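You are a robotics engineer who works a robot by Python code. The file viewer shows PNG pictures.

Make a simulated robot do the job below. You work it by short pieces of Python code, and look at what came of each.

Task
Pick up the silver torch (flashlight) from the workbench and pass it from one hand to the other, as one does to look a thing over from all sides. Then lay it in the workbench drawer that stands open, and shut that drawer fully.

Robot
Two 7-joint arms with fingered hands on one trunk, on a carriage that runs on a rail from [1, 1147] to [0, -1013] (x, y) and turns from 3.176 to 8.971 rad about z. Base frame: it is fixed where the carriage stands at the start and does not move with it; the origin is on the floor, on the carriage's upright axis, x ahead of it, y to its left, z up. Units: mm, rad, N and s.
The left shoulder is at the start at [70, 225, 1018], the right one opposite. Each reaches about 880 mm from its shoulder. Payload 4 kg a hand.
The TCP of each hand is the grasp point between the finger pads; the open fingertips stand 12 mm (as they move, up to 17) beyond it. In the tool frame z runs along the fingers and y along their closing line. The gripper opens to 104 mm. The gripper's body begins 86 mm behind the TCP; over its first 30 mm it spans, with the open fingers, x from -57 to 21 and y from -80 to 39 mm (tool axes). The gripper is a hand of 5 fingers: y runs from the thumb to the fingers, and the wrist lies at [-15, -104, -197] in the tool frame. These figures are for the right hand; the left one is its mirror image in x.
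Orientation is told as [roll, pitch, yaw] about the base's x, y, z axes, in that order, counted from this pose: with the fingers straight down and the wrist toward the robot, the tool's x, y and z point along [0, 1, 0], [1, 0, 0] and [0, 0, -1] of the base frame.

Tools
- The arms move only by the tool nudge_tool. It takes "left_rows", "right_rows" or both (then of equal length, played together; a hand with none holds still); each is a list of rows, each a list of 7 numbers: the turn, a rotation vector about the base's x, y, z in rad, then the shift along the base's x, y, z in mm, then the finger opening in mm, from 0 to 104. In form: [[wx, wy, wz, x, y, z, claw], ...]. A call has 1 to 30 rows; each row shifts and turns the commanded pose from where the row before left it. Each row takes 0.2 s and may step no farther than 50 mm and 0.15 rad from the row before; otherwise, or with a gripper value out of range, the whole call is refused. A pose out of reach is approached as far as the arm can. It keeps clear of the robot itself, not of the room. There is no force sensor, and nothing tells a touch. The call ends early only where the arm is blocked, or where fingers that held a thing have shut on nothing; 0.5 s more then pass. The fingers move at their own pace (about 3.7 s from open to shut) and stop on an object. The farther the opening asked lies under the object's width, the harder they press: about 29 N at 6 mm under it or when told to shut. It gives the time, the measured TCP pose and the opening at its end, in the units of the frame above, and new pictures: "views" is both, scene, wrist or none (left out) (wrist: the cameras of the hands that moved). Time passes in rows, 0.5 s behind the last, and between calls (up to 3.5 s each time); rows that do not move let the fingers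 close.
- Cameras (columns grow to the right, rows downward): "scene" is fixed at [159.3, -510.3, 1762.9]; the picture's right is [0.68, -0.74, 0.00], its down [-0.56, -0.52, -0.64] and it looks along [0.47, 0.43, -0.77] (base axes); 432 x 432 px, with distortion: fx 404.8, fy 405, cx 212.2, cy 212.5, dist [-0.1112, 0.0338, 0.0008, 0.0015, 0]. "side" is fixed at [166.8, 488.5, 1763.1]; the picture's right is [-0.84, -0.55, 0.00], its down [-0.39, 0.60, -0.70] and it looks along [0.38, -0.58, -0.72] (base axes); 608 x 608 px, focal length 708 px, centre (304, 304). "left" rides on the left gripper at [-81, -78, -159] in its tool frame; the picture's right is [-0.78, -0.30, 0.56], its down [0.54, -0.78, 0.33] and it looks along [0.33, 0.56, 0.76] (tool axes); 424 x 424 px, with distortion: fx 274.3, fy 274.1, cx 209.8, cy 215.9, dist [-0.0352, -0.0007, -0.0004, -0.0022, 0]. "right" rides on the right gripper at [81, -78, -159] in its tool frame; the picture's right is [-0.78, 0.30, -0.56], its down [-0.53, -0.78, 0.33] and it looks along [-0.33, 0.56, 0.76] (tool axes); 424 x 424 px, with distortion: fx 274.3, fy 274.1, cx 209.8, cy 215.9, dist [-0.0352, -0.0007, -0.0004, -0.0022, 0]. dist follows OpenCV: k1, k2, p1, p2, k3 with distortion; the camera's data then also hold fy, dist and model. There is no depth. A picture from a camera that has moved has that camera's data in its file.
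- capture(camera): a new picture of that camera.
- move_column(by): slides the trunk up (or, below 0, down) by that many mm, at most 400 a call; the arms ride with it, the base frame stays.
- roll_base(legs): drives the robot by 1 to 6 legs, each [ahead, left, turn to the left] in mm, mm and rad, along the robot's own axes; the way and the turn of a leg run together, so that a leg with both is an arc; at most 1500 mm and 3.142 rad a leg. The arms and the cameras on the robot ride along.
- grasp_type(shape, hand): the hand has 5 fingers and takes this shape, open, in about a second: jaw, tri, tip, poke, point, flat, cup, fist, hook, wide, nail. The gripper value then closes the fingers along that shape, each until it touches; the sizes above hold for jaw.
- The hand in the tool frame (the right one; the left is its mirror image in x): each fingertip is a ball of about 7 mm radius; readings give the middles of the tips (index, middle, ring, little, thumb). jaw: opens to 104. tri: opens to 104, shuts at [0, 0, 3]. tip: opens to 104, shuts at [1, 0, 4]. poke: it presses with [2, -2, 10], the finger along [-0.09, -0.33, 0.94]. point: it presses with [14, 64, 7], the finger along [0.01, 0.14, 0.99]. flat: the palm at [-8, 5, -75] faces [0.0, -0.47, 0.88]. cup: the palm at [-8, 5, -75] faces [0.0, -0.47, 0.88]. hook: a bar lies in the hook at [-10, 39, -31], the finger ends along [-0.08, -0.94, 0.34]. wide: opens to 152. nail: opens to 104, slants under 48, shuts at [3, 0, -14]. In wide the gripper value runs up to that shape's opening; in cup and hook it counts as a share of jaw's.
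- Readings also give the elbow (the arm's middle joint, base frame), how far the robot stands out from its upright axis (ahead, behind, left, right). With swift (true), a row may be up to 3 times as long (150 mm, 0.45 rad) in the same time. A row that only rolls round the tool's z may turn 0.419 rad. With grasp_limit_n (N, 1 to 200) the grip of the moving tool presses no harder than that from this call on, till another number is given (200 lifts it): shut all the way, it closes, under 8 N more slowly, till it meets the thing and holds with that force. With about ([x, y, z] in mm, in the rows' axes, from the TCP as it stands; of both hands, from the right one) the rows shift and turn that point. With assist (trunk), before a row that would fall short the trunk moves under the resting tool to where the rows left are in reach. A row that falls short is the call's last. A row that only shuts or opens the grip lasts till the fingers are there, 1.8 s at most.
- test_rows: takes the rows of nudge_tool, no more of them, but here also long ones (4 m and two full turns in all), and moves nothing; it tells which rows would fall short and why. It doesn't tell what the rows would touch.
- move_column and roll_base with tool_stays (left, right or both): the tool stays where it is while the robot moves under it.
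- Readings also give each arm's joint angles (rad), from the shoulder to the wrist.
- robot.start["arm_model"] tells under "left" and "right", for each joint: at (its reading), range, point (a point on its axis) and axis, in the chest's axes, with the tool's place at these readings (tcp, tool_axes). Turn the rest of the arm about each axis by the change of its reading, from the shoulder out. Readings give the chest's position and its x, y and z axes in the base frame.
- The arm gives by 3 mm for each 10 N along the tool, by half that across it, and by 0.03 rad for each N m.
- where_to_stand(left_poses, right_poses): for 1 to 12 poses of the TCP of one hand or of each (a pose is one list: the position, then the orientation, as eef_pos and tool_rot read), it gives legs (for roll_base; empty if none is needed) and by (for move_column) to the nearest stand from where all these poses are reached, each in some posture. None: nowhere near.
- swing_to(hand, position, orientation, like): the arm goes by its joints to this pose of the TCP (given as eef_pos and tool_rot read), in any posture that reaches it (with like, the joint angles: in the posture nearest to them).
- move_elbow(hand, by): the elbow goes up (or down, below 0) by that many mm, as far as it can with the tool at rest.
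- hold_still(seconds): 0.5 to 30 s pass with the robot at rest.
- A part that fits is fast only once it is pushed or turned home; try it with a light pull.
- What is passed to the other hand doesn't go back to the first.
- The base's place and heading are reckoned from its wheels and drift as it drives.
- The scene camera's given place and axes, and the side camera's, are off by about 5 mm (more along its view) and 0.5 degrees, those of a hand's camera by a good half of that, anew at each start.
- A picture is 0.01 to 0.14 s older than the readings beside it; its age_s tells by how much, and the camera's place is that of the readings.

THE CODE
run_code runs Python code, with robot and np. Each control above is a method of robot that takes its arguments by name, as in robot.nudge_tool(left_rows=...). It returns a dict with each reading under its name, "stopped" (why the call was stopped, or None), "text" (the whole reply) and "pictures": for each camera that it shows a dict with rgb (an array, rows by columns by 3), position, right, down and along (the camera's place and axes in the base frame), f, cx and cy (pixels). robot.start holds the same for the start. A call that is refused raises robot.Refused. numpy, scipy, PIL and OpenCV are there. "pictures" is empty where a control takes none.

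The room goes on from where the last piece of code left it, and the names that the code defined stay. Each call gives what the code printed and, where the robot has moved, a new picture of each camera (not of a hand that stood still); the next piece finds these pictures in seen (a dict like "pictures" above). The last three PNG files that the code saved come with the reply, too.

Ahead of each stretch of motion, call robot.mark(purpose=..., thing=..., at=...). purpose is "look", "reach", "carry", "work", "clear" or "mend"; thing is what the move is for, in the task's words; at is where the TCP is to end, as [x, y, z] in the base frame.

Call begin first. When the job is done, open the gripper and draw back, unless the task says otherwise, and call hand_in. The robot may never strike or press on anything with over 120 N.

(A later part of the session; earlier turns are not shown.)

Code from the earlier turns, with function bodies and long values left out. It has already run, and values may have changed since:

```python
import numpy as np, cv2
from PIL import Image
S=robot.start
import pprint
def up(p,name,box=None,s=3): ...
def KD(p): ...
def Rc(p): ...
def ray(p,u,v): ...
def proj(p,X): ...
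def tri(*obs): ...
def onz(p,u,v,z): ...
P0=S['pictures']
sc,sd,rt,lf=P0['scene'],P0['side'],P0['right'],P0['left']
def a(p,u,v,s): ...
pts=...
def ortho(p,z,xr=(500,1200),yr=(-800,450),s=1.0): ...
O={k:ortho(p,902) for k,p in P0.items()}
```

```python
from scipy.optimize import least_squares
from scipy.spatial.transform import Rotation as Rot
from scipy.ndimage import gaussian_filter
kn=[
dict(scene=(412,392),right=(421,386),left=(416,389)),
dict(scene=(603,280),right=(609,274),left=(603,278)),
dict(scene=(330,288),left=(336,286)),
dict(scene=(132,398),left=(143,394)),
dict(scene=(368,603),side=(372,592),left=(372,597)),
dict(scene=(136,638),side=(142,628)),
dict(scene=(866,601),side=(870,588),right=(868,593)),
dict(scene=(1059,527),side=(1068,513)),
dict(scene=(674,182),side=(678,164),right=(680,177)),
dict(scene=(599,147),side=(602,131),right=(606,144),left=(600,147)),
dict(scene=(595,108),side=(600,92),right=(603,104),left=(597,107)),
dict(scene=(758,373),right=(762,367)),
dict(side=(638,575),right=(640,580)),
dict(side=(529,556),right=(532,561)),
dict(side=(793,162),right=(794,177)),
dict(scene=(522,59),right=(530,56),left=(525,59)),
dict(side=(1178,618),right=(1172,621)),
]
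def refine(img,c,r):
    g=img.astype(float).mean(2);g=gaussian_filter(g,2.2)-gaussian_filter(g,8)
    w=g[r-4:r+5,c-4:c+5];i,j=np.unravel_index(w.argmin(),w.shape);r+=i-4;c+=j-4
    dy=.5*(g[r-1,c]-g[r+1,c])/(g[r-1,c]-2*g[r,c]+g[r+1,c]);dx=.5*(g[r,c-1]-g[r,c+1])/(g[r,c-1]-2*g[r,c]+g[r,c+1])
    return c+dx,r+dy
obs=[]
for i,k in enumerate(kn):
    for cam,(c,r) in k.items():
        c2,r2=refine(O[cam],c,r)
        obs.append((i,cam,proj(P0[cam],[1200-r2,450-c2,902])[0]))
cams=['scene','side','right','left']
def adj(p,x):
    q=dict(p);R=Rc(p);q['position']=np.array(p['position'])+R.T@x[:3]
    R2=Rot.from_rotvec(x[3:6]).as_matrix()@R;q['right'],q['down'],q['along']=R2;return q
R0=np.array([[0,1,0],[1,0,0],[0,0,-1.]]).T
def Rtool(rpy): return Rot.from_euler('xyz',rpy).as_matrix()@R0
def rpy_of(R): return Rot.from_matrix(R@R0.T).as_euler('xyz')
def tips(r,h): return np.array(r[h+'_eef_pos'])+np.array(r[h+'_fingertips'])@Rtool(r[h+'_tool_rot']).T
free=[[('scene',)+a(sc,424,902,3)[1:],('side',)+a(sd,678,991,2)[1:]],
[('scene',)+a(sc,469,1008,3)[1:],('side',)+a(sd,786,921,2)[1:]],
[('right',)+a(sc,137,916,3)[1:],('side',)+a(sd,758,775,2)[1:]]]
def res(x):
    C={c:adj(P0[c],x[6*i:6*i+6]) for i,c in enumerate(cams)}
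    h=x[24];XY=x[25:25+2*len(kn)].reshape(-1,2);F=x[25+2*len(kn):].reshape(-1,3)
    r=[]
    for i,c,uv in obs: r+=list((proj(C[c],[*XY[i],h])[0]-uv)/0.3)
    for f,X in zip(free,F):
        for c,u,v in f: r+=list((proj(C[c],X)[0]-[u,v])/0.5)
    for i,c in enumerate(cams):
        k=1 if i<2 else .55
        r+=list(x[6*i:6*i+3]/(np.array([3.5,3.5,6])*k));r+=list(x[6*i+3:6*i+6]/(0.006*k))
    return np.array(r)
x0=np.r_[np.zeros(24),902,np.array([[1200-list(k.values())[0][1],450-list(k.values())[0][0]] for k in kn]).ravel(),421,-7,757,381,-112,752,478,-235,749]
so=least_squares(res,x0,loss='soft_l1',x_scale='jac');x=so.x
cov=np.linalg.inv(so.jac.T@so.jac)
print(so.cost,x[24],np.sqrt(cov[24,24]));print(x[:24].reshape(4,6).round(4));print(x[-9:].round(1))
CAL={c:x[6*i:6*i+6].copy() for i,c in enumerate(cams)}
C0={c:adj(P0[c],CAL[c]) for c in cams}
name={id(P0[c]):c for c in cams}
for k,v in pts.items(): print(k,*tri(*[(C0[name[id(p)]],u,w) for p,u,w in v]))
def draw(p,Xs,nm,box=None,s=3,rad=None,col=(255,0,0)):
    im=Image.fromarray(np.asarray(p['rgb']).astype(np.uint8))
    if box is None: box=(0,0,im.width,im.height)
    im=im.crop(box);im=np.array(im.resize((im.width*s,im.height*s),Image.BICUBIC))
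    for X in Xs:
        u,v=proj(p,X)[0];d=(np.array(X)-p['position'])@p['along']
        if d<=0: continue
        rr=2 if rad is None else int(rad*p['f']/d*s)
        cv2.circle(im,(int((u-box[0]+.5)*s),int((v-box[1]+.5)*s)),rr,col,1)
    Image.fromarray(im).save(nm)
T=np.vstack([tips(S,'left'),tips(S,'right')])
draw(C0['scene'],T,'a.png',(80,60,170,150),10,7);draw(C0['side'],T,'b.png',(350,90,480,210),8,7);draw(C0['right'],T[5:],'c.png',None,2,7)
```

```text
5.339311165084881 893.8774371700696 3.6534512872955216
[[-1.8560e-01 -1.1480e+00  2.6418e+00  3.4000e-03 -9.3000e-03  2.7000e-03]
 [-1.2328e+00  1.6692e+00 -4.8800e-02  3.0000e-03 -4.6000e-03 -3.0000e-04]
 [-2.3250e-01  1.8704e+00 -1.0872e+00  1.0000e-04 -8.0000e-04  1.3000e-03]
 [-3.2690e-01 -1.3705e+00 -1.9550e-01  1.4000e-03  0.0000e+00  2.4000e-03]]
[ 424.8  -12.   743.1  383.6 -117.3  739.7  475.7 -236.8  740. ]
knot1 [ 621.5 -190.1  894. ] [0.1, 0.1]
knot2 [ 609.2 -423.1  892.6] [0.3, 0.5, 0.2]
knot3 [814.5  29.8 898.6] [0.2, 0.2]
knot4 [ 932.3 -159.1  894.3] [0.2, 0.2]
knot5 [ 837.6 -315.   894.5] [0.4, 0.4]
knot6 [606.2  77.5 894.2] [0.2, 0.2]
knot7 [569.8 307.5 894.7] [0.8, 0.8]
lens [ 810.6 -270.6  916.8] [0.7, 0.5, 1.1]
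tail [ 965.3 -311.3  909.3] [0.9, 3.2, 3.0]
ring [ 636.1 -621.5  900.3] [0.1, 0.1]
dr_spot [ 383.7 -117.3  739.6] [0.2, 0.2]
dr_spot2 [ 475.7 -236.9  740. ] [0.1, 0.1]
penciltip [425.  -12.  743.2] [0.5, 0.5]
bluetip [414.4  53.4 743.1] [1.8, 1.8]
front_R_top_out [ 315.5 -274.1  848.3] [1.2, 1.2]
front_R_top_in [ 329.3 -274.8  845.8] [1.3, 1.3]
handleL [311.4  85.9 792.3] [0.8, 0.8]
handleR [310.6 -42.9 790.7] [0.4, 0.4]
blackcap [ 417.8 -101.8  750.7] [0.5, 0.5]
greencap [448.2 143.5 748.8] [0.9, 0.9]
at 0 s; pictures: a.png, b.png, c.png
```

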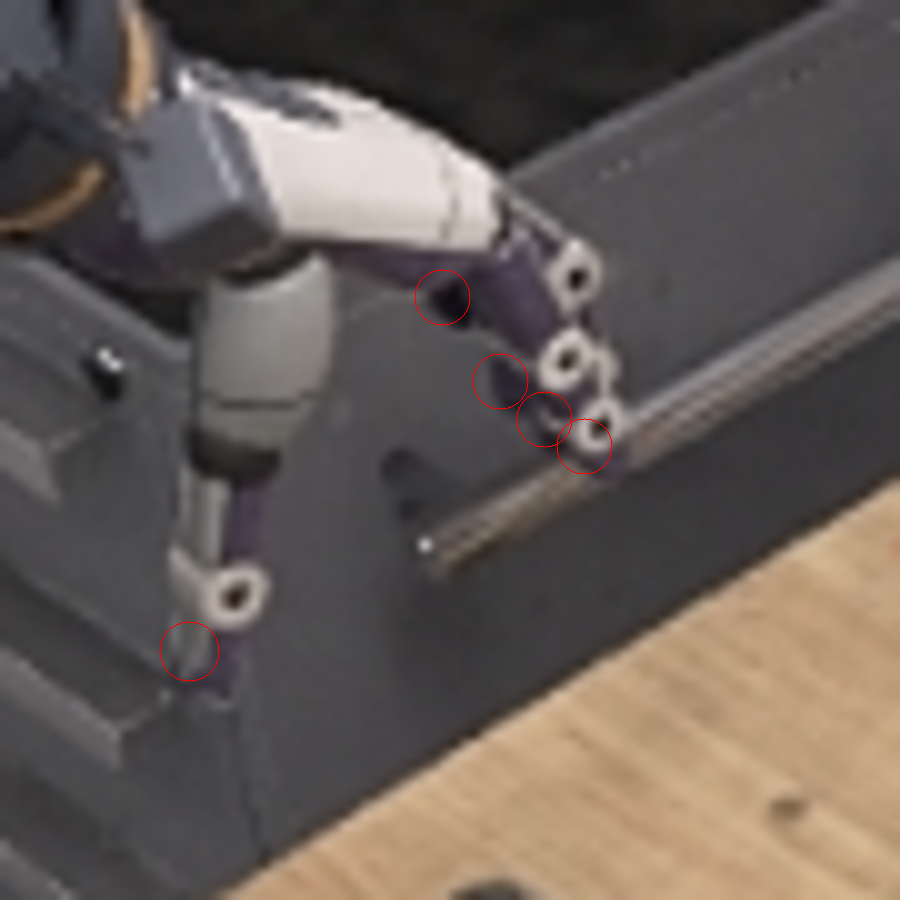

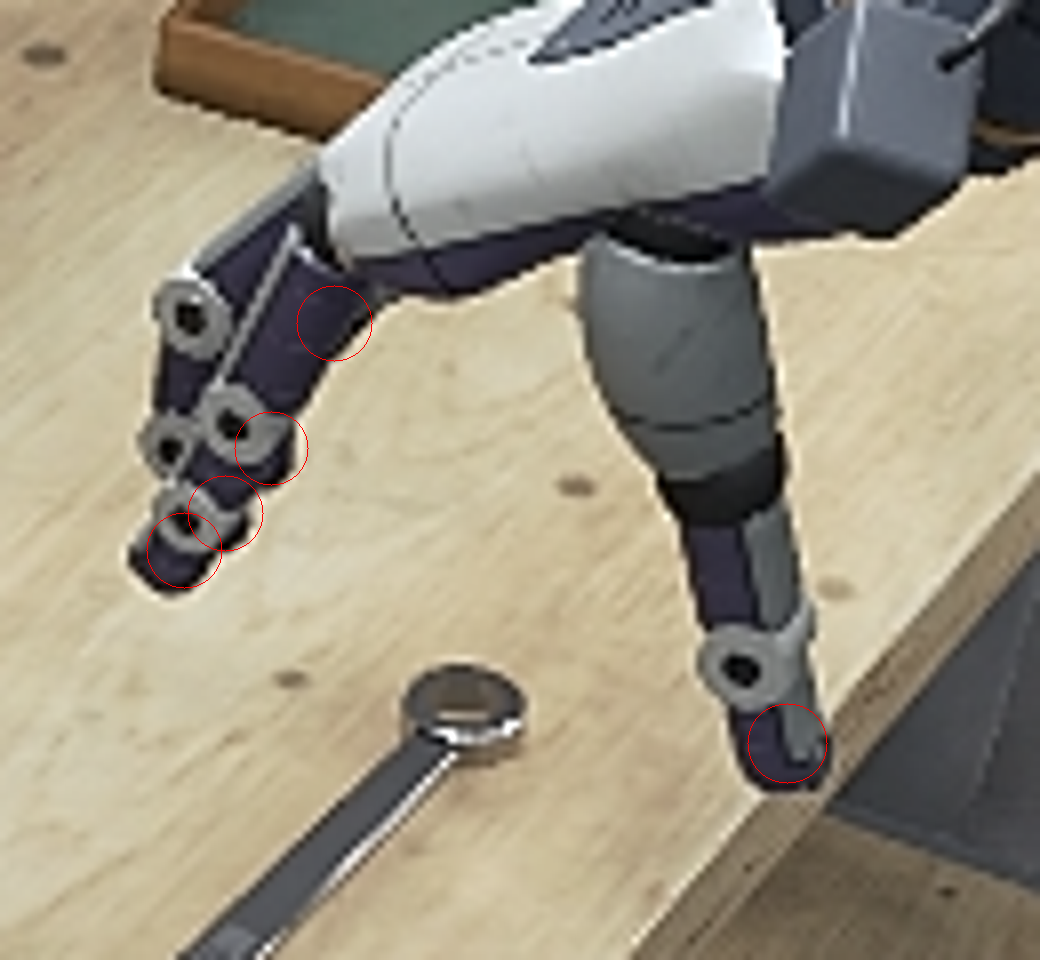

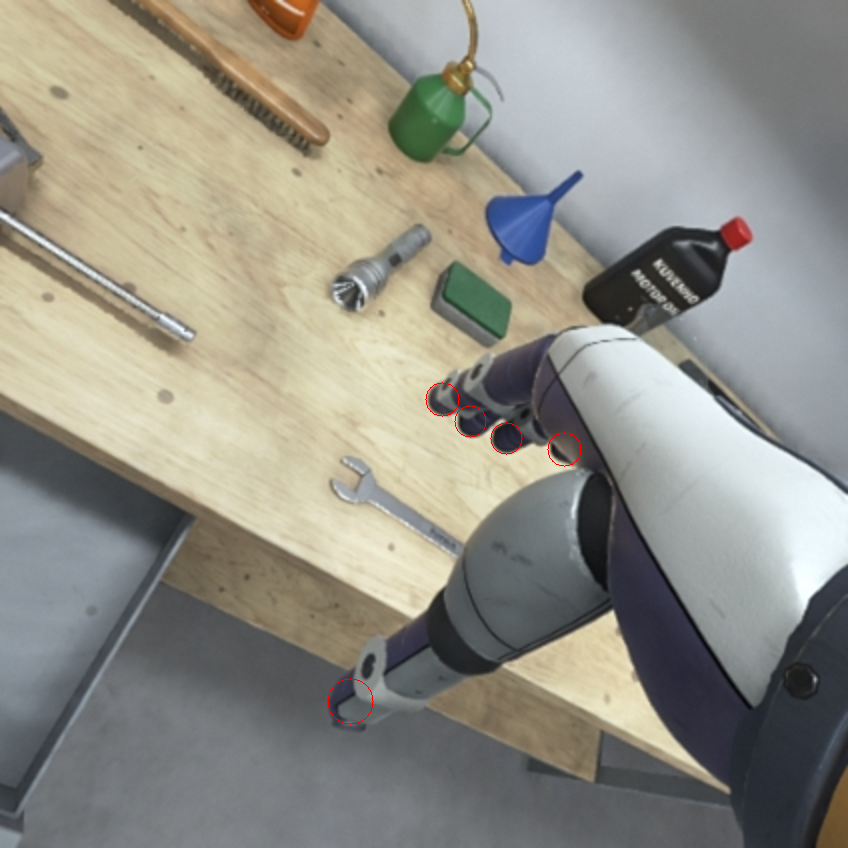

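```python
known=[('scene',T[0],(80+59.8-.5,60+45.2-.5)),('scene',T[2],(80+51.2-.5,60+38.6-.5)),('scene',T[3],(80+45.3-.5,60+30.3-.5)),('scene',T[4],(80+20.4-.5,60+66.2-.5)),
('side',T[5],(350+170/8-.5,90+556/8-.5)),('side',T[6],(350+212/8-.5,90+515/8-.5)),('side',T[7],(350+258/8-.5,90+450/8-.5)),('side',T[9],(350+782/8-.5,90+745/8-.5)),
('right',T[5],(443/2-.5,399/2-.5)),('right',T[7],(507/2-.5,437/2-.5))]
def res2(x):
    C={c:adj(P0[c],x[6*i:6*i+6]) for i,c in enumerate(cams)}
    return np.r_[res(x),np.concatenate([(proj(C[c],X)[0]-uv)/1.2 for c,X,uv in known])]
so=least_squares(res2,x,loss='soft_l1',x_scale='jac');x=so.x
cov=np.linalg.inv(so.jac.T@so.jac)
print(so.cost,x[24],np.sqrt(cov[24,24]));print(x[:24].reshape(4,6).round(4));print(x[-9:].round(1));print(so.fun[-20:].round(1))
CAL={c:x[6*i:6*i+6].copy() for i,c in enumerate(cams)};XB=x.copy()
C0={c:adj(P0[c],CAL[c]) for c in cams}
for k,v in pts.items(): print(k,*tri(*[(C0[name[id(p)]],u,w) for p,u,w in v]))
H=x[24]
def cr(c,box,s,u,v): return (c,box[0]+u/s-.5,box[1]+v/s-.5)
bs,br,bd=(290,190,370,250),(155,100,230,165),(170,180,255,255)
print('switch',tri(cr(C0['scene'],bs,12,497,344),cr(C0['right'],br,12,511,360)))
print('sponge',onz(*cr(C0['side'],bd,10,355,155),H),onz(*cr(C0['side'],bd,10,605,240),H),tri(cr(C0['side'],bd,10,610,115),cr(C0['scene'],bs,12,785,490)))
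for nm,pose in dict(tail=[930,-302,910,0,0,1.31],mid=[890,-291,912,0,0,1.31],head=[832,-276,917,0,0,1.31]).items():
    for tilt in (0,.25,.5,.7):
        p=list(pose);p[3]=-tilt
        try:
            r=robot.where_to_stand(right_poses=[p]);print(nm,tilt,Rtool(p[3:])[:,2].round(2),r['text'])
        except Exception as e: print(e)
```

```text
7.261980731936991 896.9259491863188 2.684059706106585
[[-1.8065e+00 -1.6704e+00  2.1851e+00  3.4000e-03 -8.6000e-03  2.2000e-03]
 [-4.9500e-02  1.2927e+00 -4.9750e-01  3.0000e-03 -5.0000e-03 -5.0000e-04]
 [-6.7950e-01  2.3232e+00 -4.0261e+00  3.0000e-04 -7.0000e-04  1.1000e-03]
 [-7.4080e-01 -2.7230e-01 -2.8395e+00  1.5000e-03 -0.0000e+00  1.8000e-03]]
[ 422.6  -11.4  746.7  381.5 -116.4  743.2  473.3 -235.7  743.5]
[-0.4 -0.2 -0.2 -0.1 -0.1 -0.2 -0.4 -0.6  0.5 -0.3  0.4  0.1  0.4  0.1
 -0.5  0.1  0.1 -0.1 -0.4  0.1]
knot1 [ 618.7 -189.1  897. ] [0.1, 0.1]
knot2 [ 606.5 -421.5  895.6] [0.3, 0.5, 0.2]
knot3 [811.4  30.2 901.5] [0.2, 0.2]
knot4 [ 928.7 -158.3  897.3] [0.2, 0.2]
knot5 [ 834.2 -313.7  897.5] [0.4, 0.4]
knot6 [603.6  77.8 897.3] [0.2, 0.2]
knot7 [567.3 307.1 898. ] [0.8, 0.8]
lens [ 807.3 -269.5  919.7] [0.7, 0.5, 1.1]
tail [ 961.5 -310.1  912.3] [0.9, 3.2, 3.0]
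ring [ 633.1 -619.3  903.3] [0.2, 0.2]
dr_spot [ 381.6 -116.4  743.2] [0.2, 0.2]
dr_spot2 [ 473.3 -235.7  743.4] [0.1, 0.1]
penciltip [422.8 -11.4 746.7] [0.5, 0.5]
bluetip [412.3  53.9 746.7] [1.8, 1.8]
front_R_top_out [ 313.6 -272.8  851.4] [1.2, 1.2]
front_R_top_in [ 327.4 -273.5  848.9] [1.3, 1.3]
handleL [309.6  86.3 795.7] [0.8, 0.8]
handleR [308.8 -42.2 794.1] [0.4, 0.4]
blackcap [ 415.6 -100.9  754.2] [0.5, 0.5]
greencap [445.9 143.7 752.5] [0.9, 0.9]
switch (array([ 878.7, -292.6,  930.7]), [0.2, 0.2])
sponge [ 949.  -357.2  896.9] [ 890.7 -362.7  896.9] (array([ 886.2, -361.7,  930.5]), [0.6, 0.6])
tail 0 [ 0.  0. -1.] legs: None
by: None
tail 0.25 [ 0.24 -0.06 -0.97] legs: None
by: None
tail 0.5 [ 0.46 -0.12 -0.88] legs: [[-0.1, -300.5, 0.0], [0.0, 0.0, 1.047]]
by: 0.0
tail 0.7 [ 0.62 -0.17 -0.76] legs: [[-0.1, -225.5, 0.0], [0.0, 0.0, 1.047]]
by: 0.0
mid 0 [ 0.  0. -1.] legs: None
by: None
mid 0.25 [ 0.24 -0.06 -0.97] legs: [[-0.1, -300.5, 0.0], [0.0, 0.0, 1.047]]
by: 100.0
mid 0.5 [ 0.46 -0.12 -0.88] legs: [[-0.1, -225.5, 0.0], [0.0, 0.0, 1.047]]
by: 0.0
mid 0.7 [ 0.62 -0.17 -0.76] legs: [[-0.1, -225.5, 0.0], [0.0, 0.0, 1.047]]
by: 0.0
head 0 [ 0.  0. -1.] legs: [[-0.1, -300.5, 0.0], [0.0, 0.0, 1.047]]
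by: 100.0
head 0.25 [ 0.24 -0.06 -0.97] legs: [[-0.1, -225.5, 0.0], [0.0, 0.0, 1.047]]
by: 100.0
head 0.5 [ 0.46 -0.12 -0.88] legs: [[-0.1, -150.0, 0.0], [0.0, 0.0, 1.047]]
by: 0.0
head 0.7 [ 0.62 -0.17 -0.76] legs: [[0.0, -75.5, 0.0], [0.0, 0.0, 0.524]]
by: 0.0
at 0 s; pictures: scene, side
```

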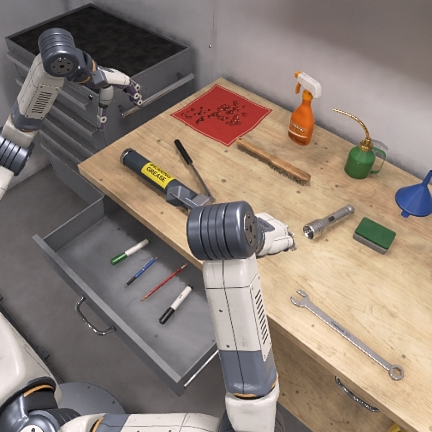

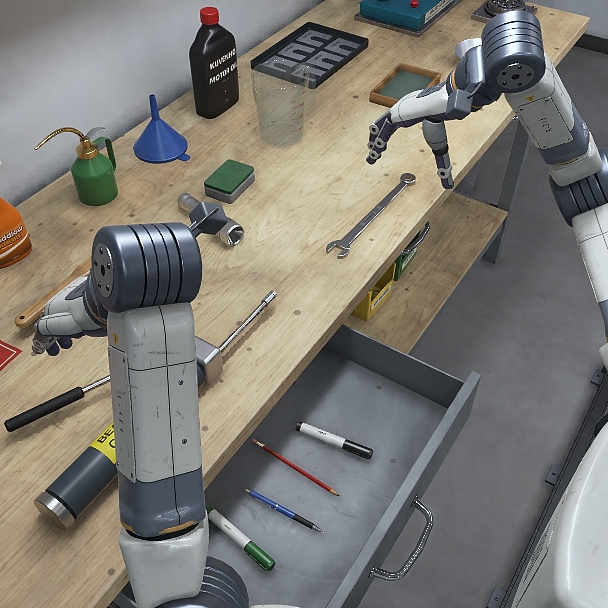

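```python
def axis_view(p,A,B,s=5,ext=(-20,190),w=40):
    # picture of the plane through the axis A->B that faces the camera
    A=np.array(A,float);u=np.array(B,float)-A;u/=np.linalg.norm(u)
    v=np.cross(u,A+80*u-p['position']);v/=np.linalg.norm(v)
    ss=np.arange(ext[0],ext[1],1/s);ww=np.arange(-w,w,1/s)
    W,Sg=np.meshgrid(ww,ss,indexing='ij')
    uv=proj(p,A+Sg.reshape(-1,1)*u+W.reshape(-1,1)*v).astype(np.float32)
    im=cv2.remap(np.asarray(p['rgb']).astype(np.uint8),uv[:,0].reshape(W.shape),uv[:,1].reshape(W.shape),cv2.INTER_CUBIC)
    for t in range(0,ext[1],10):
        c=int((t-ext[0])*s);cv2.line(im,(c,0),(c,12),(255,0,0),1);cv2.line(im,(c,w*s-3),(c,w*s+3),(255,0,0),1)
        if t%20==0: cv2.putText(im,str(t),(c-10,26),0,.45,(255,0,0),1)
        for r in (-20,-10,10,20): cv2.circle(im,(c,(w+r)*s),1,(0,0,255),-1)
    return im
A=np.array([807.3,-269.5,919.7]);B=np.array([961.5,-310.1,912.3])
Image.fromarray(np.vstack([axis_view(C0[c],A,B) for c in ('scene','right','side')])).save('a.png')
Image.fromarray(np.vstack([ortho(C0[c],743,(250,700),(-350,400),1.5) for c in ('scene','side')])).save('b.png')
print('bench edge',onz(*a(C0['scene'],236,494,3),H),onz(*a(C0['side'],700,600,2),H),onz(*a(C0['right'],300,758,3),H))
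print('front L top',onz(*a(C0['scene'],97,712,3),850),onz(*a(C0['scene'],110,703,3),850))
print('side R top',tri(a(C0['side'],925,767,2),a(C0['right'],22,1187,3)))
for z in (830,840): print('side tops',onz(*a(C0['side'],925,767,2),z),onz(*a(C0['side'],686,651,2),z),onz(*a(C0['scene'],130,716,3),z),onz(*a(C0['scene'],312,590,3),z))
print('floor corners',onz(*a(C0['side'],893,816,2),743),onz(*a(C0['side'],650,696,2),743),onz(*a(C0['scene'],172,755,3),743),onz(*a(C0['scene'],312,653,3),743))
print('handle',tri(a(C0['scene'],234,925,3),a(C0['side'],797,1151,2)),tri(a(C0['scene'],297,998,3),a(C0['side'],861,1035,2)))
print('closed drawer handle',tri(a(C0['scene'],1125,1230,3),a(C0['side'],857,452,2)),tri(a(C0['scene'],1013,1143,3),a(C0['side'],815,503,2)))
```

```text
bench edge [561.1 414.1 896.9] [ 559.  -263.4  896.9] [ 555.4 -255.9  896.9]
front L top [314.4 316.1 850. ] [329.  316.1 850. ]
side R top (array([ 340.2, -255.9,  828.2]), [4.8, 4.8])
side tops [ 335.6 -257.   830. ] [ 567.6 -260.   830. ] [337.7 305.7 830. ] [560.4 304.3 830. ]
side tops [ 333.8 -248.9  840. ] [ 563.3 -252.   840. ] [335.8 297.  840. ] [556.1 295.6 840. ]
floor corners [ 352.6 -261.4  743. ] [ 604.1 -262.   743. ] [356.9 306.  743. ] [540.2 306.  743. ]
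handle (array([279.3,  71.6, 793.7]), [1.4, 1.4]) (array([276.9, -27. , 801.6]), [1.0, 1.0])
closed drawer handle (array([ 579.7, -637.1,  792.6]), [1.4, 1.4]) (array([ 578. , -535.5,  796.4]), [1.3, 1.3])
at 0 s; pictures: a.png, b.png
```

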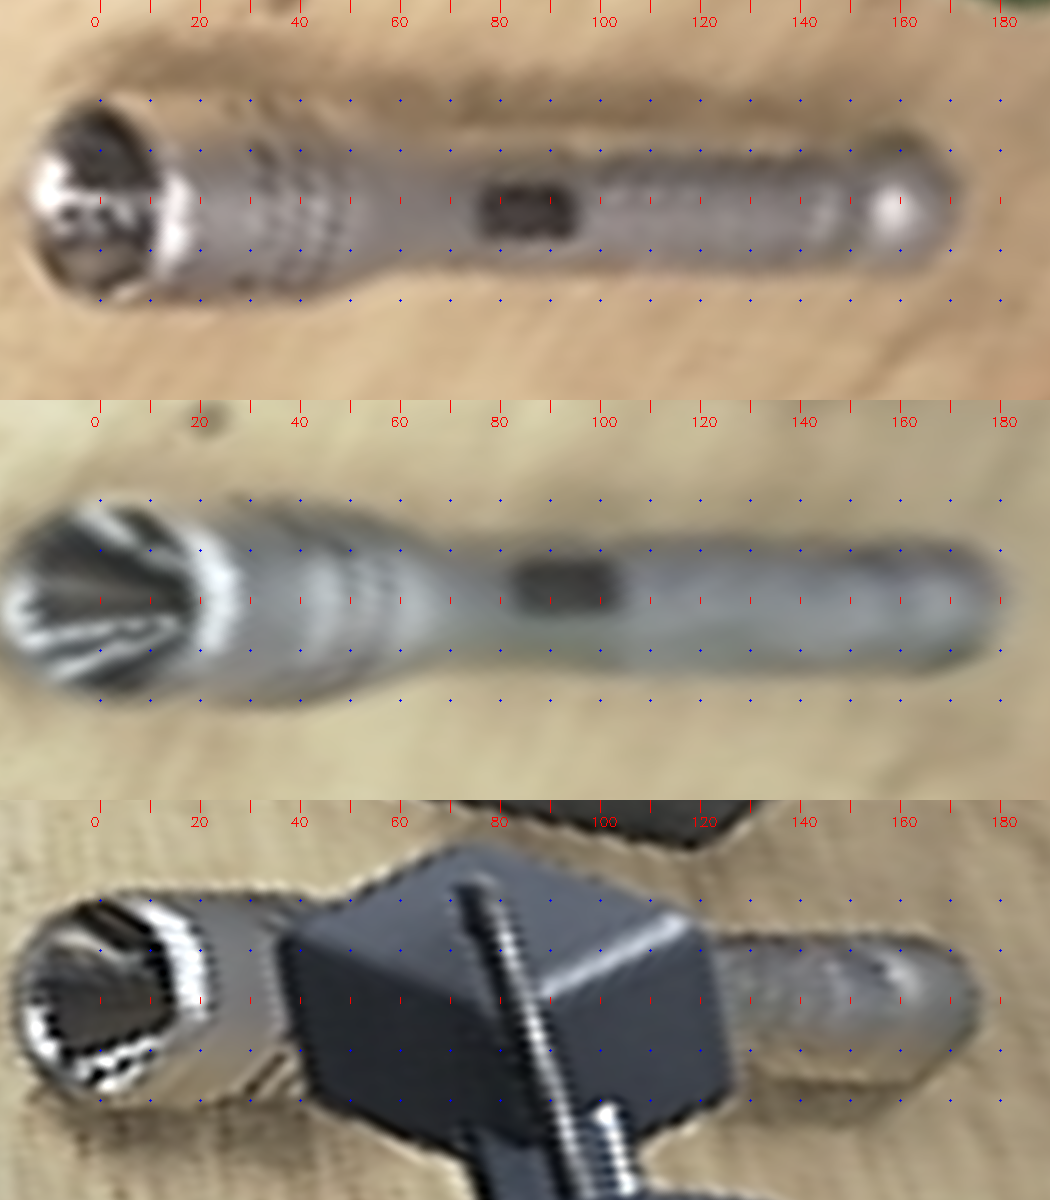

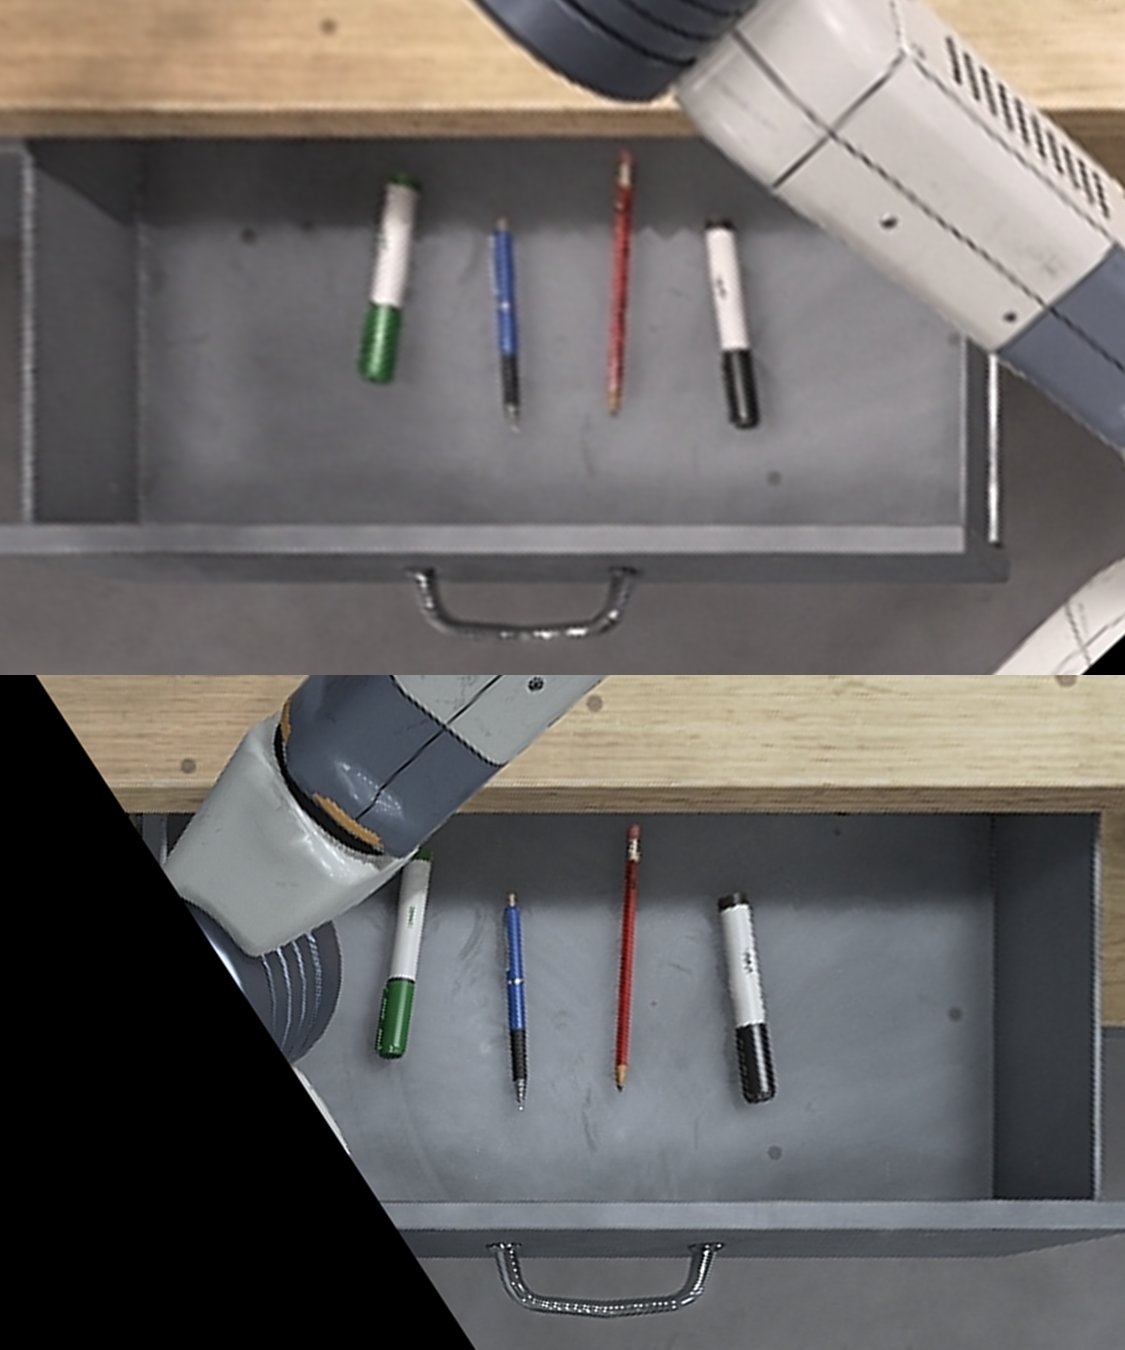

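```python
AM=S['arm_model']
def fk(h,q,ch=(0,0,1018,0)):
    m=AM[h];R=np.eye(3);t=np.zeros(3);P=[]
    for i in range(7):
        p=np.array(m['point'][i]);ax=np.array(m['axis'][i]);ax=ax/np.linalg.norm(ax)
        P.append(R@p+t)
        Ri=cv2.Rodrigues(ax*(q[i]-m['at'][i]))[0]
        t=t+R@(p-Ri@p);R=R@Ri
    Rz=cv2.Rodrigues(np.array([0,0,float(ch[3])]))[0];c=np.array(ch[:3],float)
    return Rz@(R@np.array(m['tcp'])+t)+c,Rz@R@np.array(m['tool_axes']).T,np.array(P)@Rz.T+c
def ik(h,p,R,ch,q0=None):
    m=AM[h];rg=np.array(m['range']);q0=np.clip(np.array(m['at'] if q0 is None else q0),rg[:,0]+.02,rg[:,1]-.02)
    mid=rg.mean(1);hw=(rg[:,1]-rg[:,0])/2
    def f(q):
        pp,RR,P=fk(h,q,ch)
        return np.r_[pp-p,300*Rot.from_matrix(RR@R.T).as_rotvec(),2*((q-mid)/hw)**3,.5*(q-q0)]
    s=least_squares(f,q0,bounds=(rg[:,0],rg[:,1]))
    return s.x,np.linalg.norm(s.fun[:6])
def show(lbl,h,p,R,ch,q0=None):
    q,e=ik(h,np.array(p,float),R,ch,q0);P=fk(h,q,ch)[2]
    print(lbl,h,'err',round(e,1),'q',q.round(2),'elb',P[3].round(),'wr',P[5].round());return q
for ch in [(0,0,1018,0),(0,0,1170,0),(0,0,1170,.35),(0,0,1220,.4)]:
    print(ch)
    for t in (.35,.5,.6,.7): qr=show(f'pick {t}','right',[826,-274,917],Rtool([-t,0,1.31]),ch)
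    for ang in (0.35,0.7):
        u=np.array([np.cos(ang),np.sin(ang),0]);pr=np.array([500,0,1020])
        show(f'ho {ang}','right',pr,Rtool([-.55,0,1.57+ang]),ch,qr)
        ql=show(f'ho {ang}','left',pr+95*u,Rtool([0,0,-1.57+ang]),ch)
    show('place L','left',[470,230,760],Rtool([0,0,-1.57]),ch,ql)
    show('place R','left',[470,-185,760],Rtool([0,0,-1.57]),ch,ql)
    q=show('push0','left',[290,230,795],Rtool([0,-.9,0]),ch,ql)
    show('push1','left',[605,230,795],Rtool([0,-1.1,0]),ch,q)
for t in (.5,.55,.6,.65,.7):
    rv=Rot.from_matrix(Rtool([-t,0,1.31])@Rtool(S['right_tool_rot']).T).as_rotvec()
    r=robot.test_rows(right_rows=[[*rv,*(np.array([810,-270,980])-S['right_eef_pos']),70],[0,0,0,16,-4,-63,70]]);print(t,r['text'])
```

```text
(0, 0, 1018, 0)
pick 0.35 right err 68.1 q [ 1.66  0.26 -2.57  0.03 -2.86 -1.27 -1.8 ] elb [ 401. -303. 1031.] wr [ 708. -392. 1066.]
pick 0.5 right err 53.7 q [ 1.66  0.26 -2.57  0.03 -2.86 -1.19 -1.9 ] elb [ 402. -301. 1030.] wr [ 709. -387. 1063.]
pick 0.6 right err 47.0 q [ 1.65  0.25 -2.57  0.03 -2.86 -1.14 -1.97] elb [ 402. -299. 1029.] wr [ 710. -384. 1062.]
pick 0.7 right err 39.0 q [ 1.93  0.44 -2.57  0.75 -2.86 -0.64 -2.17] elb [ 369. -359. 1112.] wr [ 683. -364. 1049.]
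ho 0.35 right err 0.0 q [ 2.74  0.29 -2.57  1.84 -2.78 -0.6  -2.01] elb [ 215. -312. 1314.] wr [ 451. -129. 1196.]
ho 0.35 left err 0.0 q [ 1.7   0.43 -1.15  1.34  1.75 -1.44 -0.26] elb [ 383.  351. 1067.] wr [ 567.  136. 1217.]
ho 0.7 right err 0.0 q [ 2.59  0.33 -2.5   1.68 -2.86 -0.91 -2.22] elb [ 253. -323. 1288.] wr [ 498. -138. 1196.]
ho 0.7 left err 0.0 q [ 1.75  0.57 -1.22  1.57  1.62 -1.38  0.18] elb [ 360.  393. 1077.] wr [ 517.  151. 1217.]
place L left err 0.0 q [ 1.08  1.1  -1.13  1.83  1.88 -1.23 -0.97] elb [224. 520. 945.] wr [485. 334. 957.]
place R left err 0.0 q [ 1.31  0.07 -1.42  1.46  1.44 -1.04 -0.24] elb [400. 228. 932.] wr [485. -81. 957.]
push0 left err 47.7 q [ 0.34  1.27 -1.95  2.51 -1.62 -1.7   1.92] elb [103. 544. 904.] wr [ 68. 252. 777.]
push1 left err 0.0 q [ 0.54  0.96 -1.07  2.02 -0.95 -0.99  1.84] elb [186. 493. 843.] wr [382. 245. 791.]
(0, 0, 1170, 0)
pick 0.35 right err 44.0 q [ 1.46  0.24 -2.57  0.05 -2.86 -1.1  -1.92] elb [ 399. -296. 1118.] wr [ 708. -375. 1086.]
pick 0.5 right err 23.4 q [ 1.46  0.23 -2.57  0.05 -2.86 -1.02 -2.  ] elb [ 399. -292. 1115.] wr [ 709. -367. 1083.]
pick 0.6 right err 12.1 q [ 1.64  0.34 -2.57  0.5  -2.86 -0.71 -2.14] elb [ 394. -329. 1175.] wr [ 699. -356. 1080.]
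pick 0.7 right err 0.0 q [ 1.7   0.38 -2.57  0.68 -2.84 -0.54 -2.24] elb [ 389. -341. 1195.] wr [ 687. -345. 1077.]
ho 0.35 right err 0.0 q [ 2.41  0.32 -2.55  1.99 -2.6  -0.25 -2.44] elb [ 300. -323. 1402.] wr [ 451. -129. 1196.]
ho 0.35 left err 0.0 q [ 1.38  0.5  -1.14  1.51  1.54 -1.27 -0.27] elb [ 373.  371. 1119.] wr [ 567.  136. 1217.]
ho 0.7 right err 0.0 q [ 2.33  0.33 -2.55  1.82 -2.82 -0.61 -2.51] elb [ 316. -324. 1383.] wr [ 498. -138. 1196.]
ho 0.7 left err 0.0 q [ 1.4   0.63 -1.2   1.74  1.35 -1.23  0.21] elb [ 352.  411. 1128.] wr [ 517.  151. 1217.]
place L left err 0.0 q [ 0.71  0.96 -1.03  1.64  1.7  -1.09 -1.18] elb [ 214.  494. 1019.] wr [485. 334. 957.]
place R left err 0.0 q [ 0.99  0.02 -1.42  1.26  1.25 -0.92 -0.46] elb [356. 212. 986.] wr [485. -81. 957.]
push0 left err 0.0 q [-0.2   1.1  -1.33  2.2  -1.59 -1.46  2.05] elb [  40.  519. 1000.] wr [ 71. 245. 836.]
push1 left err 0.0 q [ 0.29  0.72 -0.98  1.59 -1.45 -0.91  2.2 ] elb [157. 436. 917.] wr [382. 245. 791.]
(0, 0, 1170, 0.35)
pick 0.35 right err 31.4 q [ 1.44  0.66 -2.57  0.03 -2.86 -1.26 -1.92] elb [ 466. -282. 1117.] wr [ 769. -384. 1092.]
pick 0.5 right err 47.3 q [ 1.71  0.88 -2.57  0.7  -2.86 -0.77 -2.22] elb [ 443. -349. 1186.] wr [ 737. -381. 1062.]
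pick 0.6 right err 38.5 q [ 1.83  0.98 -2.57  0.99 -2.86 -0.49 -2.38] elb [ 422. -379. 1205.] wr [ 705. -363. 1054.]
pick 0.7 right err 24.7 q [ 1.89  1.03 -2.57  1.13 -2.86 -0.33 -2.49] elb [ 410. -395. 1212.] wr [ 686. -351. 1054.]
ho 0.35 right err 46.5 q [ 2.45  0.91 -2.57  2.37 -2.19  0.33 -3.  ] elb [ 375. -382. 1325.] wr [ 415. -102. 1175.]
ho 0.35 left err 0.0 q [ 1.48 -0.04 -1.24  1.06  1.64 -1.25 -0.53] elb [ 317.  322. 1145.] wr [ 567.  136. 1217.]
ho 0.7 right err 101.1 q [ 2.27  0.86 -2.57  2.15 -2.86 -0.16 -2.64] elb [ 405. -359. 1304.] wr [ 478.  -98. 1132.]
ho 0.7 left err 0.0 q [ 1.46  0.12 -1.27  1.37  1.41 -1.18 -0.01] elb [ 299.  373. 1140.] wr [ 517.  151. 1217.]
place L left err 0.0 q [ 0.97  0.46 -1.23  1.3   1.66 -1.24 -1.28] elb [189. 451. 999.] wr [485. 334. 957.]
place R left err 11.8 q [ 1.03 -0.4  -1.57  0.89  1.48 -0.9  -0.77] elb [ 286.  183. 1013.] wr [476. -70. 958.]
push0 left err 0.0 q [ 0.14  0.97 -1.46  2.17 -1.49 -1.09  1.96] elb [-75. 500. 965.] wr [ 71. 245. 836.]
push1 left err 0.0 q [ 0.59  0.38 -1.26  1.32 -1.51 -0.76  2.27] elb [125. 400. 905.] wr [382. 245. 791.]
(0, 0, 1220, 0.4)
pick 0.35 right err 23.2 q [ 1.36  0.7  -2.57  0.03 -2.86 -1.21 -1.93] elb [ 472. -272. 1148.] wr [ 774. -371. 1105.]
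pick 0.5 right err 28.9 q [ 1.69  0.97 -2.57  0.82 -2.86 -0.64 -2.29] elb [ 446. -353. 1228.] wr [ 726. -368. 1073.]
pick 0.6 right err 18.9 q [ 1.77  1.04 -2.57  1.01 -2.86 -0.45 -2.41] elb [ 432. -373. 1240.] wr [ 703. -356. 1071.]
pick 0.7 right err 5.0 q [ 1.83  1.09 -2.57  1.13 -2.86 -0.31 -2.52] elb [ 421. -387. 1247.] wr [ 687. -346. 1073.]
ho 0.35 right err 38.3 q [ 2.29  1.04 -2.57  2.37 -2.35  0.38 -3.  ] elb [ 400. -387. 1328.] wr [ 423. -104. 1180.]
ho 0.35 left err 0.0 q [ 1.4  -0.11 -1.27  1.    1.61 -1.2  -0.61] elb [ 304.  313. 1169.] wr [ 567.  136. 1217.]
ho 0.7 right err 94.9 q [ 2.12  1.   -2.57  2.21 -2.86 -0.02 -2.83] elb [ 422. -369. 1307.] wr [ 464. -106. 1129.]
ho 0.7 left err 0.0 q [ 1.38  0.06 -1.3   1.32  1.36 -1.12 -0.07] elb [ 286.  365. 1160.] wr [ 517.  151. 1217.]
place L left err 0.0 q [ 0.92  0.33 -1.23  1.12  1.62 -1.22 -1.41] elb [ 184.  422. 1026.] wr [485. 334. 957.]
place R left err 33.7 q [ 0.9  -0.4  -1.57  0.86  1.41 -0.84 -0.86] elb [ 257.  189. 1031.] wr [457. -51. 960.]
push0 left err 0.0 q [-0.19  0.8  -1.04  1.98  1.41  0.79 -1.04] elb [-148.  434.  974.] wr [ 71. 245. 836.]
push1 left err 0.0 q [ 0.5   0.21 -1.12  1.06  1.23  0.69 -0.61] elb [111. 349. 929.] wr [382. 245. 791.]
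0.5 right hand would fall short: row 1, 2 (row 1: joint 7 at its end (1 is at the shoulder); short by 243.0 mm and 0.925 rad; no clear posture reaches the last pose from here; it does with the tool turned by [-0.14, -0.506, 0.0] rad about the base axes; with assist the robot looks for a place from which the rows are in reach)
right fingertips at the last pose, as now bent (base frame): [[837.0, -217.0, 912.0], [852.0, -220.0, 919.0], [865.0, -224.0, 931.0], [868.0, -227.0, 954.0], [812.0, -332.0, 915.0]]
0.55 right hand would fall short: row 1, 2 (row 1: joint 7 at its end (1 is at the shoulder); short by 243.0 mm and 0.925 rad; another posture of the arm reaches the last pose; with assist the robot looks for a place from which the rows are in reach)
right fingertips at the last pose, as now bent (base frame): [[837.0, -218.0, 911.0], [852.0, -220.0, 920.0], [864.0, -224.0, 932.0], [866.0, -226.0, 956.0], [812.0, -332.0, 915.0]]
0.6 right hand would fall short: row 1, 2 (row 1: joint 7 at its end (1 is at the shoulder); short by 241.0 mm and 0.925 rad; another posture of the arm reaches the last pose; with assist the robot looks for a place from which the rows are in reach)
right fingertips at the last pose, as now bent (base frame): [[838.0, -218.0, 911.0], [852.0, -220.0, 920.0], [863.0, -223.0, 933.0], [864.0, -226.0, 957.0], [812.0, -332.0, 916.0]]
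0.65 right hand would fall short: row 1, 2 (row 1: joint 7 at its end (1 is at the shoulder); short by 234.0 mm and 0.942 rad; another posture of the arm reaches the last pose; with assist the robot looks for a place from which the rows are in reach)
right fingertips at the last pose, as now bent (base frame): [[838.0, -218.0, 911.0], [852.0, -220.0, 921.0], [863.0, -223.0, 934.0], [862.0, -225.0, 958.0], [812.0, -332.0, 916.0]]
0.7 right hand would fall short: row 1, 2 (row 1: joint 7 at its end (1 is at the shoulder); short by 238.0 mm and 0.942 rad; another posture of the arm reaches the last pose; with assist the robot looks for a place from which the rows are in reach)
right fingertips at the last pose, as now bent (base frame): [[838.0, -218.0, 911.0], [852.0, -220.0, 921.0], [862.0, -223.0, 935.0], [860.0, -225.0, 959.0], [812.0, -332.0, 916.0]]
at 0 s; pictures: scene, side
```

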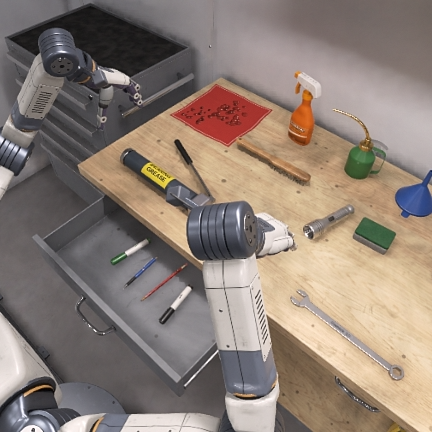

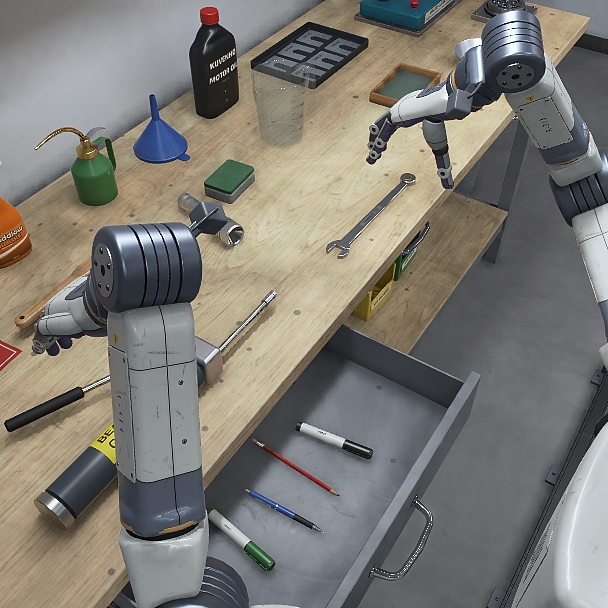

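```python
def hand_sph(h,w=70):
    y=w/2+7;L=[]
    for xx,zz in ((6,5),(-11,6),(-27,2),(-43,-15)):
        L+=[(xx,y,zz,9),(xx,y*.6+24,zz-25,11),(xx+2,y*.25+32,-45,12),(xx+3,30,-70,15),(xx,-5,-95,19)]
    L+=[(0,-40,-120,24),(-30,-40,-120,24),(-15,-70,-153,42),(-15,-104,-197,62),(0,-y,4,9),(0,-y*.7-15,-25,11),(0,-y*.3-27,-58,17),(0,-38,-85,18),(86,-86,-170,28),(45,-85,-168,16)]
    L=np.array(L,float)
    if h=='left': L[:,0]*=-1
    return L
def body(h,q,ch,w=70):
    p,R,P=fk(h,q,ch);L=hand_sph(h,w)
    out=[np.c_[L[:,:3]@R.T+p,L[:,3]]]
    for A_,B_,r in ((P[3],P[5],50),(P[1],P[3],56)):
        out.append(np.array([[*(A_+(B_-A_)*t),r] for t in np.linspace(0,1,7)]))
    return np.vstack(out)
def gap(A_,B_): return (np.linalg.norm(A_[:,None,:3]-B_[None,:,:3],axis=2)-A_[:,None,3]-B_[None,:,3]).min()
def drawS(p,Sp,nm,s=2):
    im=np.array(Image.fromarray(np.asarray(p['rgb']).astype(np.uint8)).resize((p['rgb'].shape[1]*s,)*2,Image.BICUBIC))
    for X in Sp:
        u,v=proj(p,X[:3])[0];d=(X[:3]-p['position'])@p['along']
        if d>0 and abs(u)<3000 and abs(v)<3000: cv2.circle(im,(int((u+.5)*s),int((v+.5)*s)),int(X[3]*p['f']/d*s),(255,0,0),1)
    Image.fromarray(im).save(nm)
drawS(C0['side'],np.vstack([body(h,AM[h]['at'],(0,0,1018,0),104) for h in ('left','right')]),'a.png')
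YAW=np.arctan2(-40.6,154.2)-np.pi/2
def interp(p0,Ra,p1,Rb,n):
    rv=Rot.from_matrix(Rb@Ra.T).as_rotvec()
    return [(np.array(p0)+(np.array(p1)-np.array(p0))*t,Rot.from_rotvec(rv*t).as_matrix()@Ra) for t in np.linspace(0,1,n+1)[1:]]
print(Rtool([.25,0,YAW]).round(2))
for ch in [(0,0,1018,.6),(0,0,1120,.6),(0,0,1170,.6),(0,0,1220,.6)]:
    print(ch);q=np.array(AM['right']['at']);p,R,_=fk('right',q,ch)
    for pp,RR in interp(p,R,[825,-274,1000],Rtool([.25,0,YAW]),4): q=show('way','right',pp,RR,ch,q)
    qpick=show('pick','right',[839,-278,917],Rtool([.25,0,YAW]),ch,q)
print(robot.where_to_stand(right_poses=[[839,-278,917,.25,0,YAW],[825,-274,1000,.25,0,YAW]])['text'])
for z in (900,1000): print([onz(*a(C0['scene'],u,v,3),z) for u,v in ((16,112),(275,10),(570,140))])
```

```text
[[ 0.94 -0.25  0.24]
 [-0.25 -0.97 -0.06]
 [ 0.25  0.   -0.97]]
(0, 0, 1018, 0.6)
way right err 0.0 q [ 2.36  1.11 -1.63  1.73 -1.78  1.84 -2.06] elb [ 451. -322. 1137.] wr [ 523.  -67. 1318.]
way right err 0.0 q [ 2.38  1.16 -1.83  1.67 -2.    1.93 -1.67] elb [ 447. -336. 1124.] wr [ 580.  -83. 1270.]
way right err 0.0 q [ 2.32  1.12 -2.    1.39 -2.08  1.97 -1.29] elb [ 457. -321. 1125.] wr [ 673. -106. 1226.]
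way right err 0.0 q [ 2.1   0.93 -2.06  0.75 -2.02  1.92 -1.05] elb [ 492. -253. 1121.] wr [ 790. -157. 1187.]
pick right err 0.0 q [ 1.93  0.97 -1.99  0.78 -2.01  1.81 -0.96] elb [ 500. -259. 1082.] wr [ 804. -161. 1104.]
(0, 0, 1120, 0.6)
way right err 0.0 q [ 2.3   1.15 -1.61  1.8  -1.8   1.82 -2.03] elb [ 452. -330. 1224.] wr [ 523.  -67. 1394.]
way right err 0.0 q [ 2.25  1.24 -1.78  1.78 -2.05  1.89 -1.6 ] elb [ 448. -348. 1198.] wr [ 580.  -83. 1321.]
way right err 0.0 q [ 2.14  1.21 -1.93  1.52 -2.13  1.91 -1.18] elb [ 459. -337. 1188.] wr [ 673. -106. 1252.]
way right err 0.0 q [ 1.92  1.04 -1.99  0.92 -2.01  1.83 -0.87] elb [ 494. -278. 1177.] wr [ 790. -157. 1187.]
pick right err 0.0 q [ 1.7   1.01 -1.91  0.83 -2.01  1.68 -0.83] elb [ 503. -266. 1139.] wr [ 804. -161. 1104.]
(0, 0, 1170, 0.6)
way right err 0.0 q [ 2.27  1.17 -1.6   1.83 -1.82  1.8  -2.02] elb [ 453. -333. 1267.] wr [ 523.  -67. 1432.]
way right err 0.0 q [ 2.18  1.27 -1.76  1.82 -2.08  1.86 -1.57] elb [ 447. -353. 1235.] wr [ 580.  -83. 1346.]
way right err 0.0 q [ 2.04  1.24 -1.89  1.55 -2.16  1.87 -1.12] elb [ 459. -341. 1222.] wr [ 673. -106. 1264.]
way right err 0.0 q [ 1.8   1.06 -1.94  0.95 -2.02  1.77 -0.81] elb [ 495. -281. 1205.] wr [ 790. -157. 1187.]
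pick right err 0.0 q [ 1.58  1.   -1.87  0.8  -2.01  1.61 -0.79] elb [ 506. -260. 1165.] wr [ 804. -161. 1104.]
(0, 0, 1220, 0.6)
way right err 0.0 q [ 2.24  1.19 -1.59  1.86 -1.83  1.79 -2.  ] elb [ 453. -336. 1310.] wr [ 523.  -67. 1469.]
way right err 0.0 q [ 2.11  1.3  -1.74  1.86 -2.1   1.84 -1.53] elb [ 446. -358. 1273.] wr [ 580.  -83. 1371.]
way right err 0.0 q [ 1.93  1.27 -1.86  1.58 -2.18  1.82 -1.07] elb [ 459. -345. 1257.] wr [ 673. -106. 1277.]
way right err 0.0 q [ 1.68  1.06 -1.89  0.94 -2.02  1.7  -0.76] elb [ 498. -280. 1233.] wr [ 790. -157. 1187.]
pick right err 0.0 q [ 1.45  0.96 -1.82  0.73 -2.    1.53 -0.77] elb [ 508. -249. 1190.] wr [ 804. -161. 1104.]
legs: [[0.0, -75.5, 0.0], [0.0, 0.0, 1.047]]
by: 100.0
[array([ 832.5, 1403.4,  900. ]), array([1325. , 1395.3,  900. ]), array([1327.6,  676.3,  900. ])]
[array([ 754.5, 1181.8, 1000. ]), array([1189.9, 1174.7, 1000. ]), array([1192.2,  539. , 1000. ])]
at 0 s; pictures: scene, side, a.png
```

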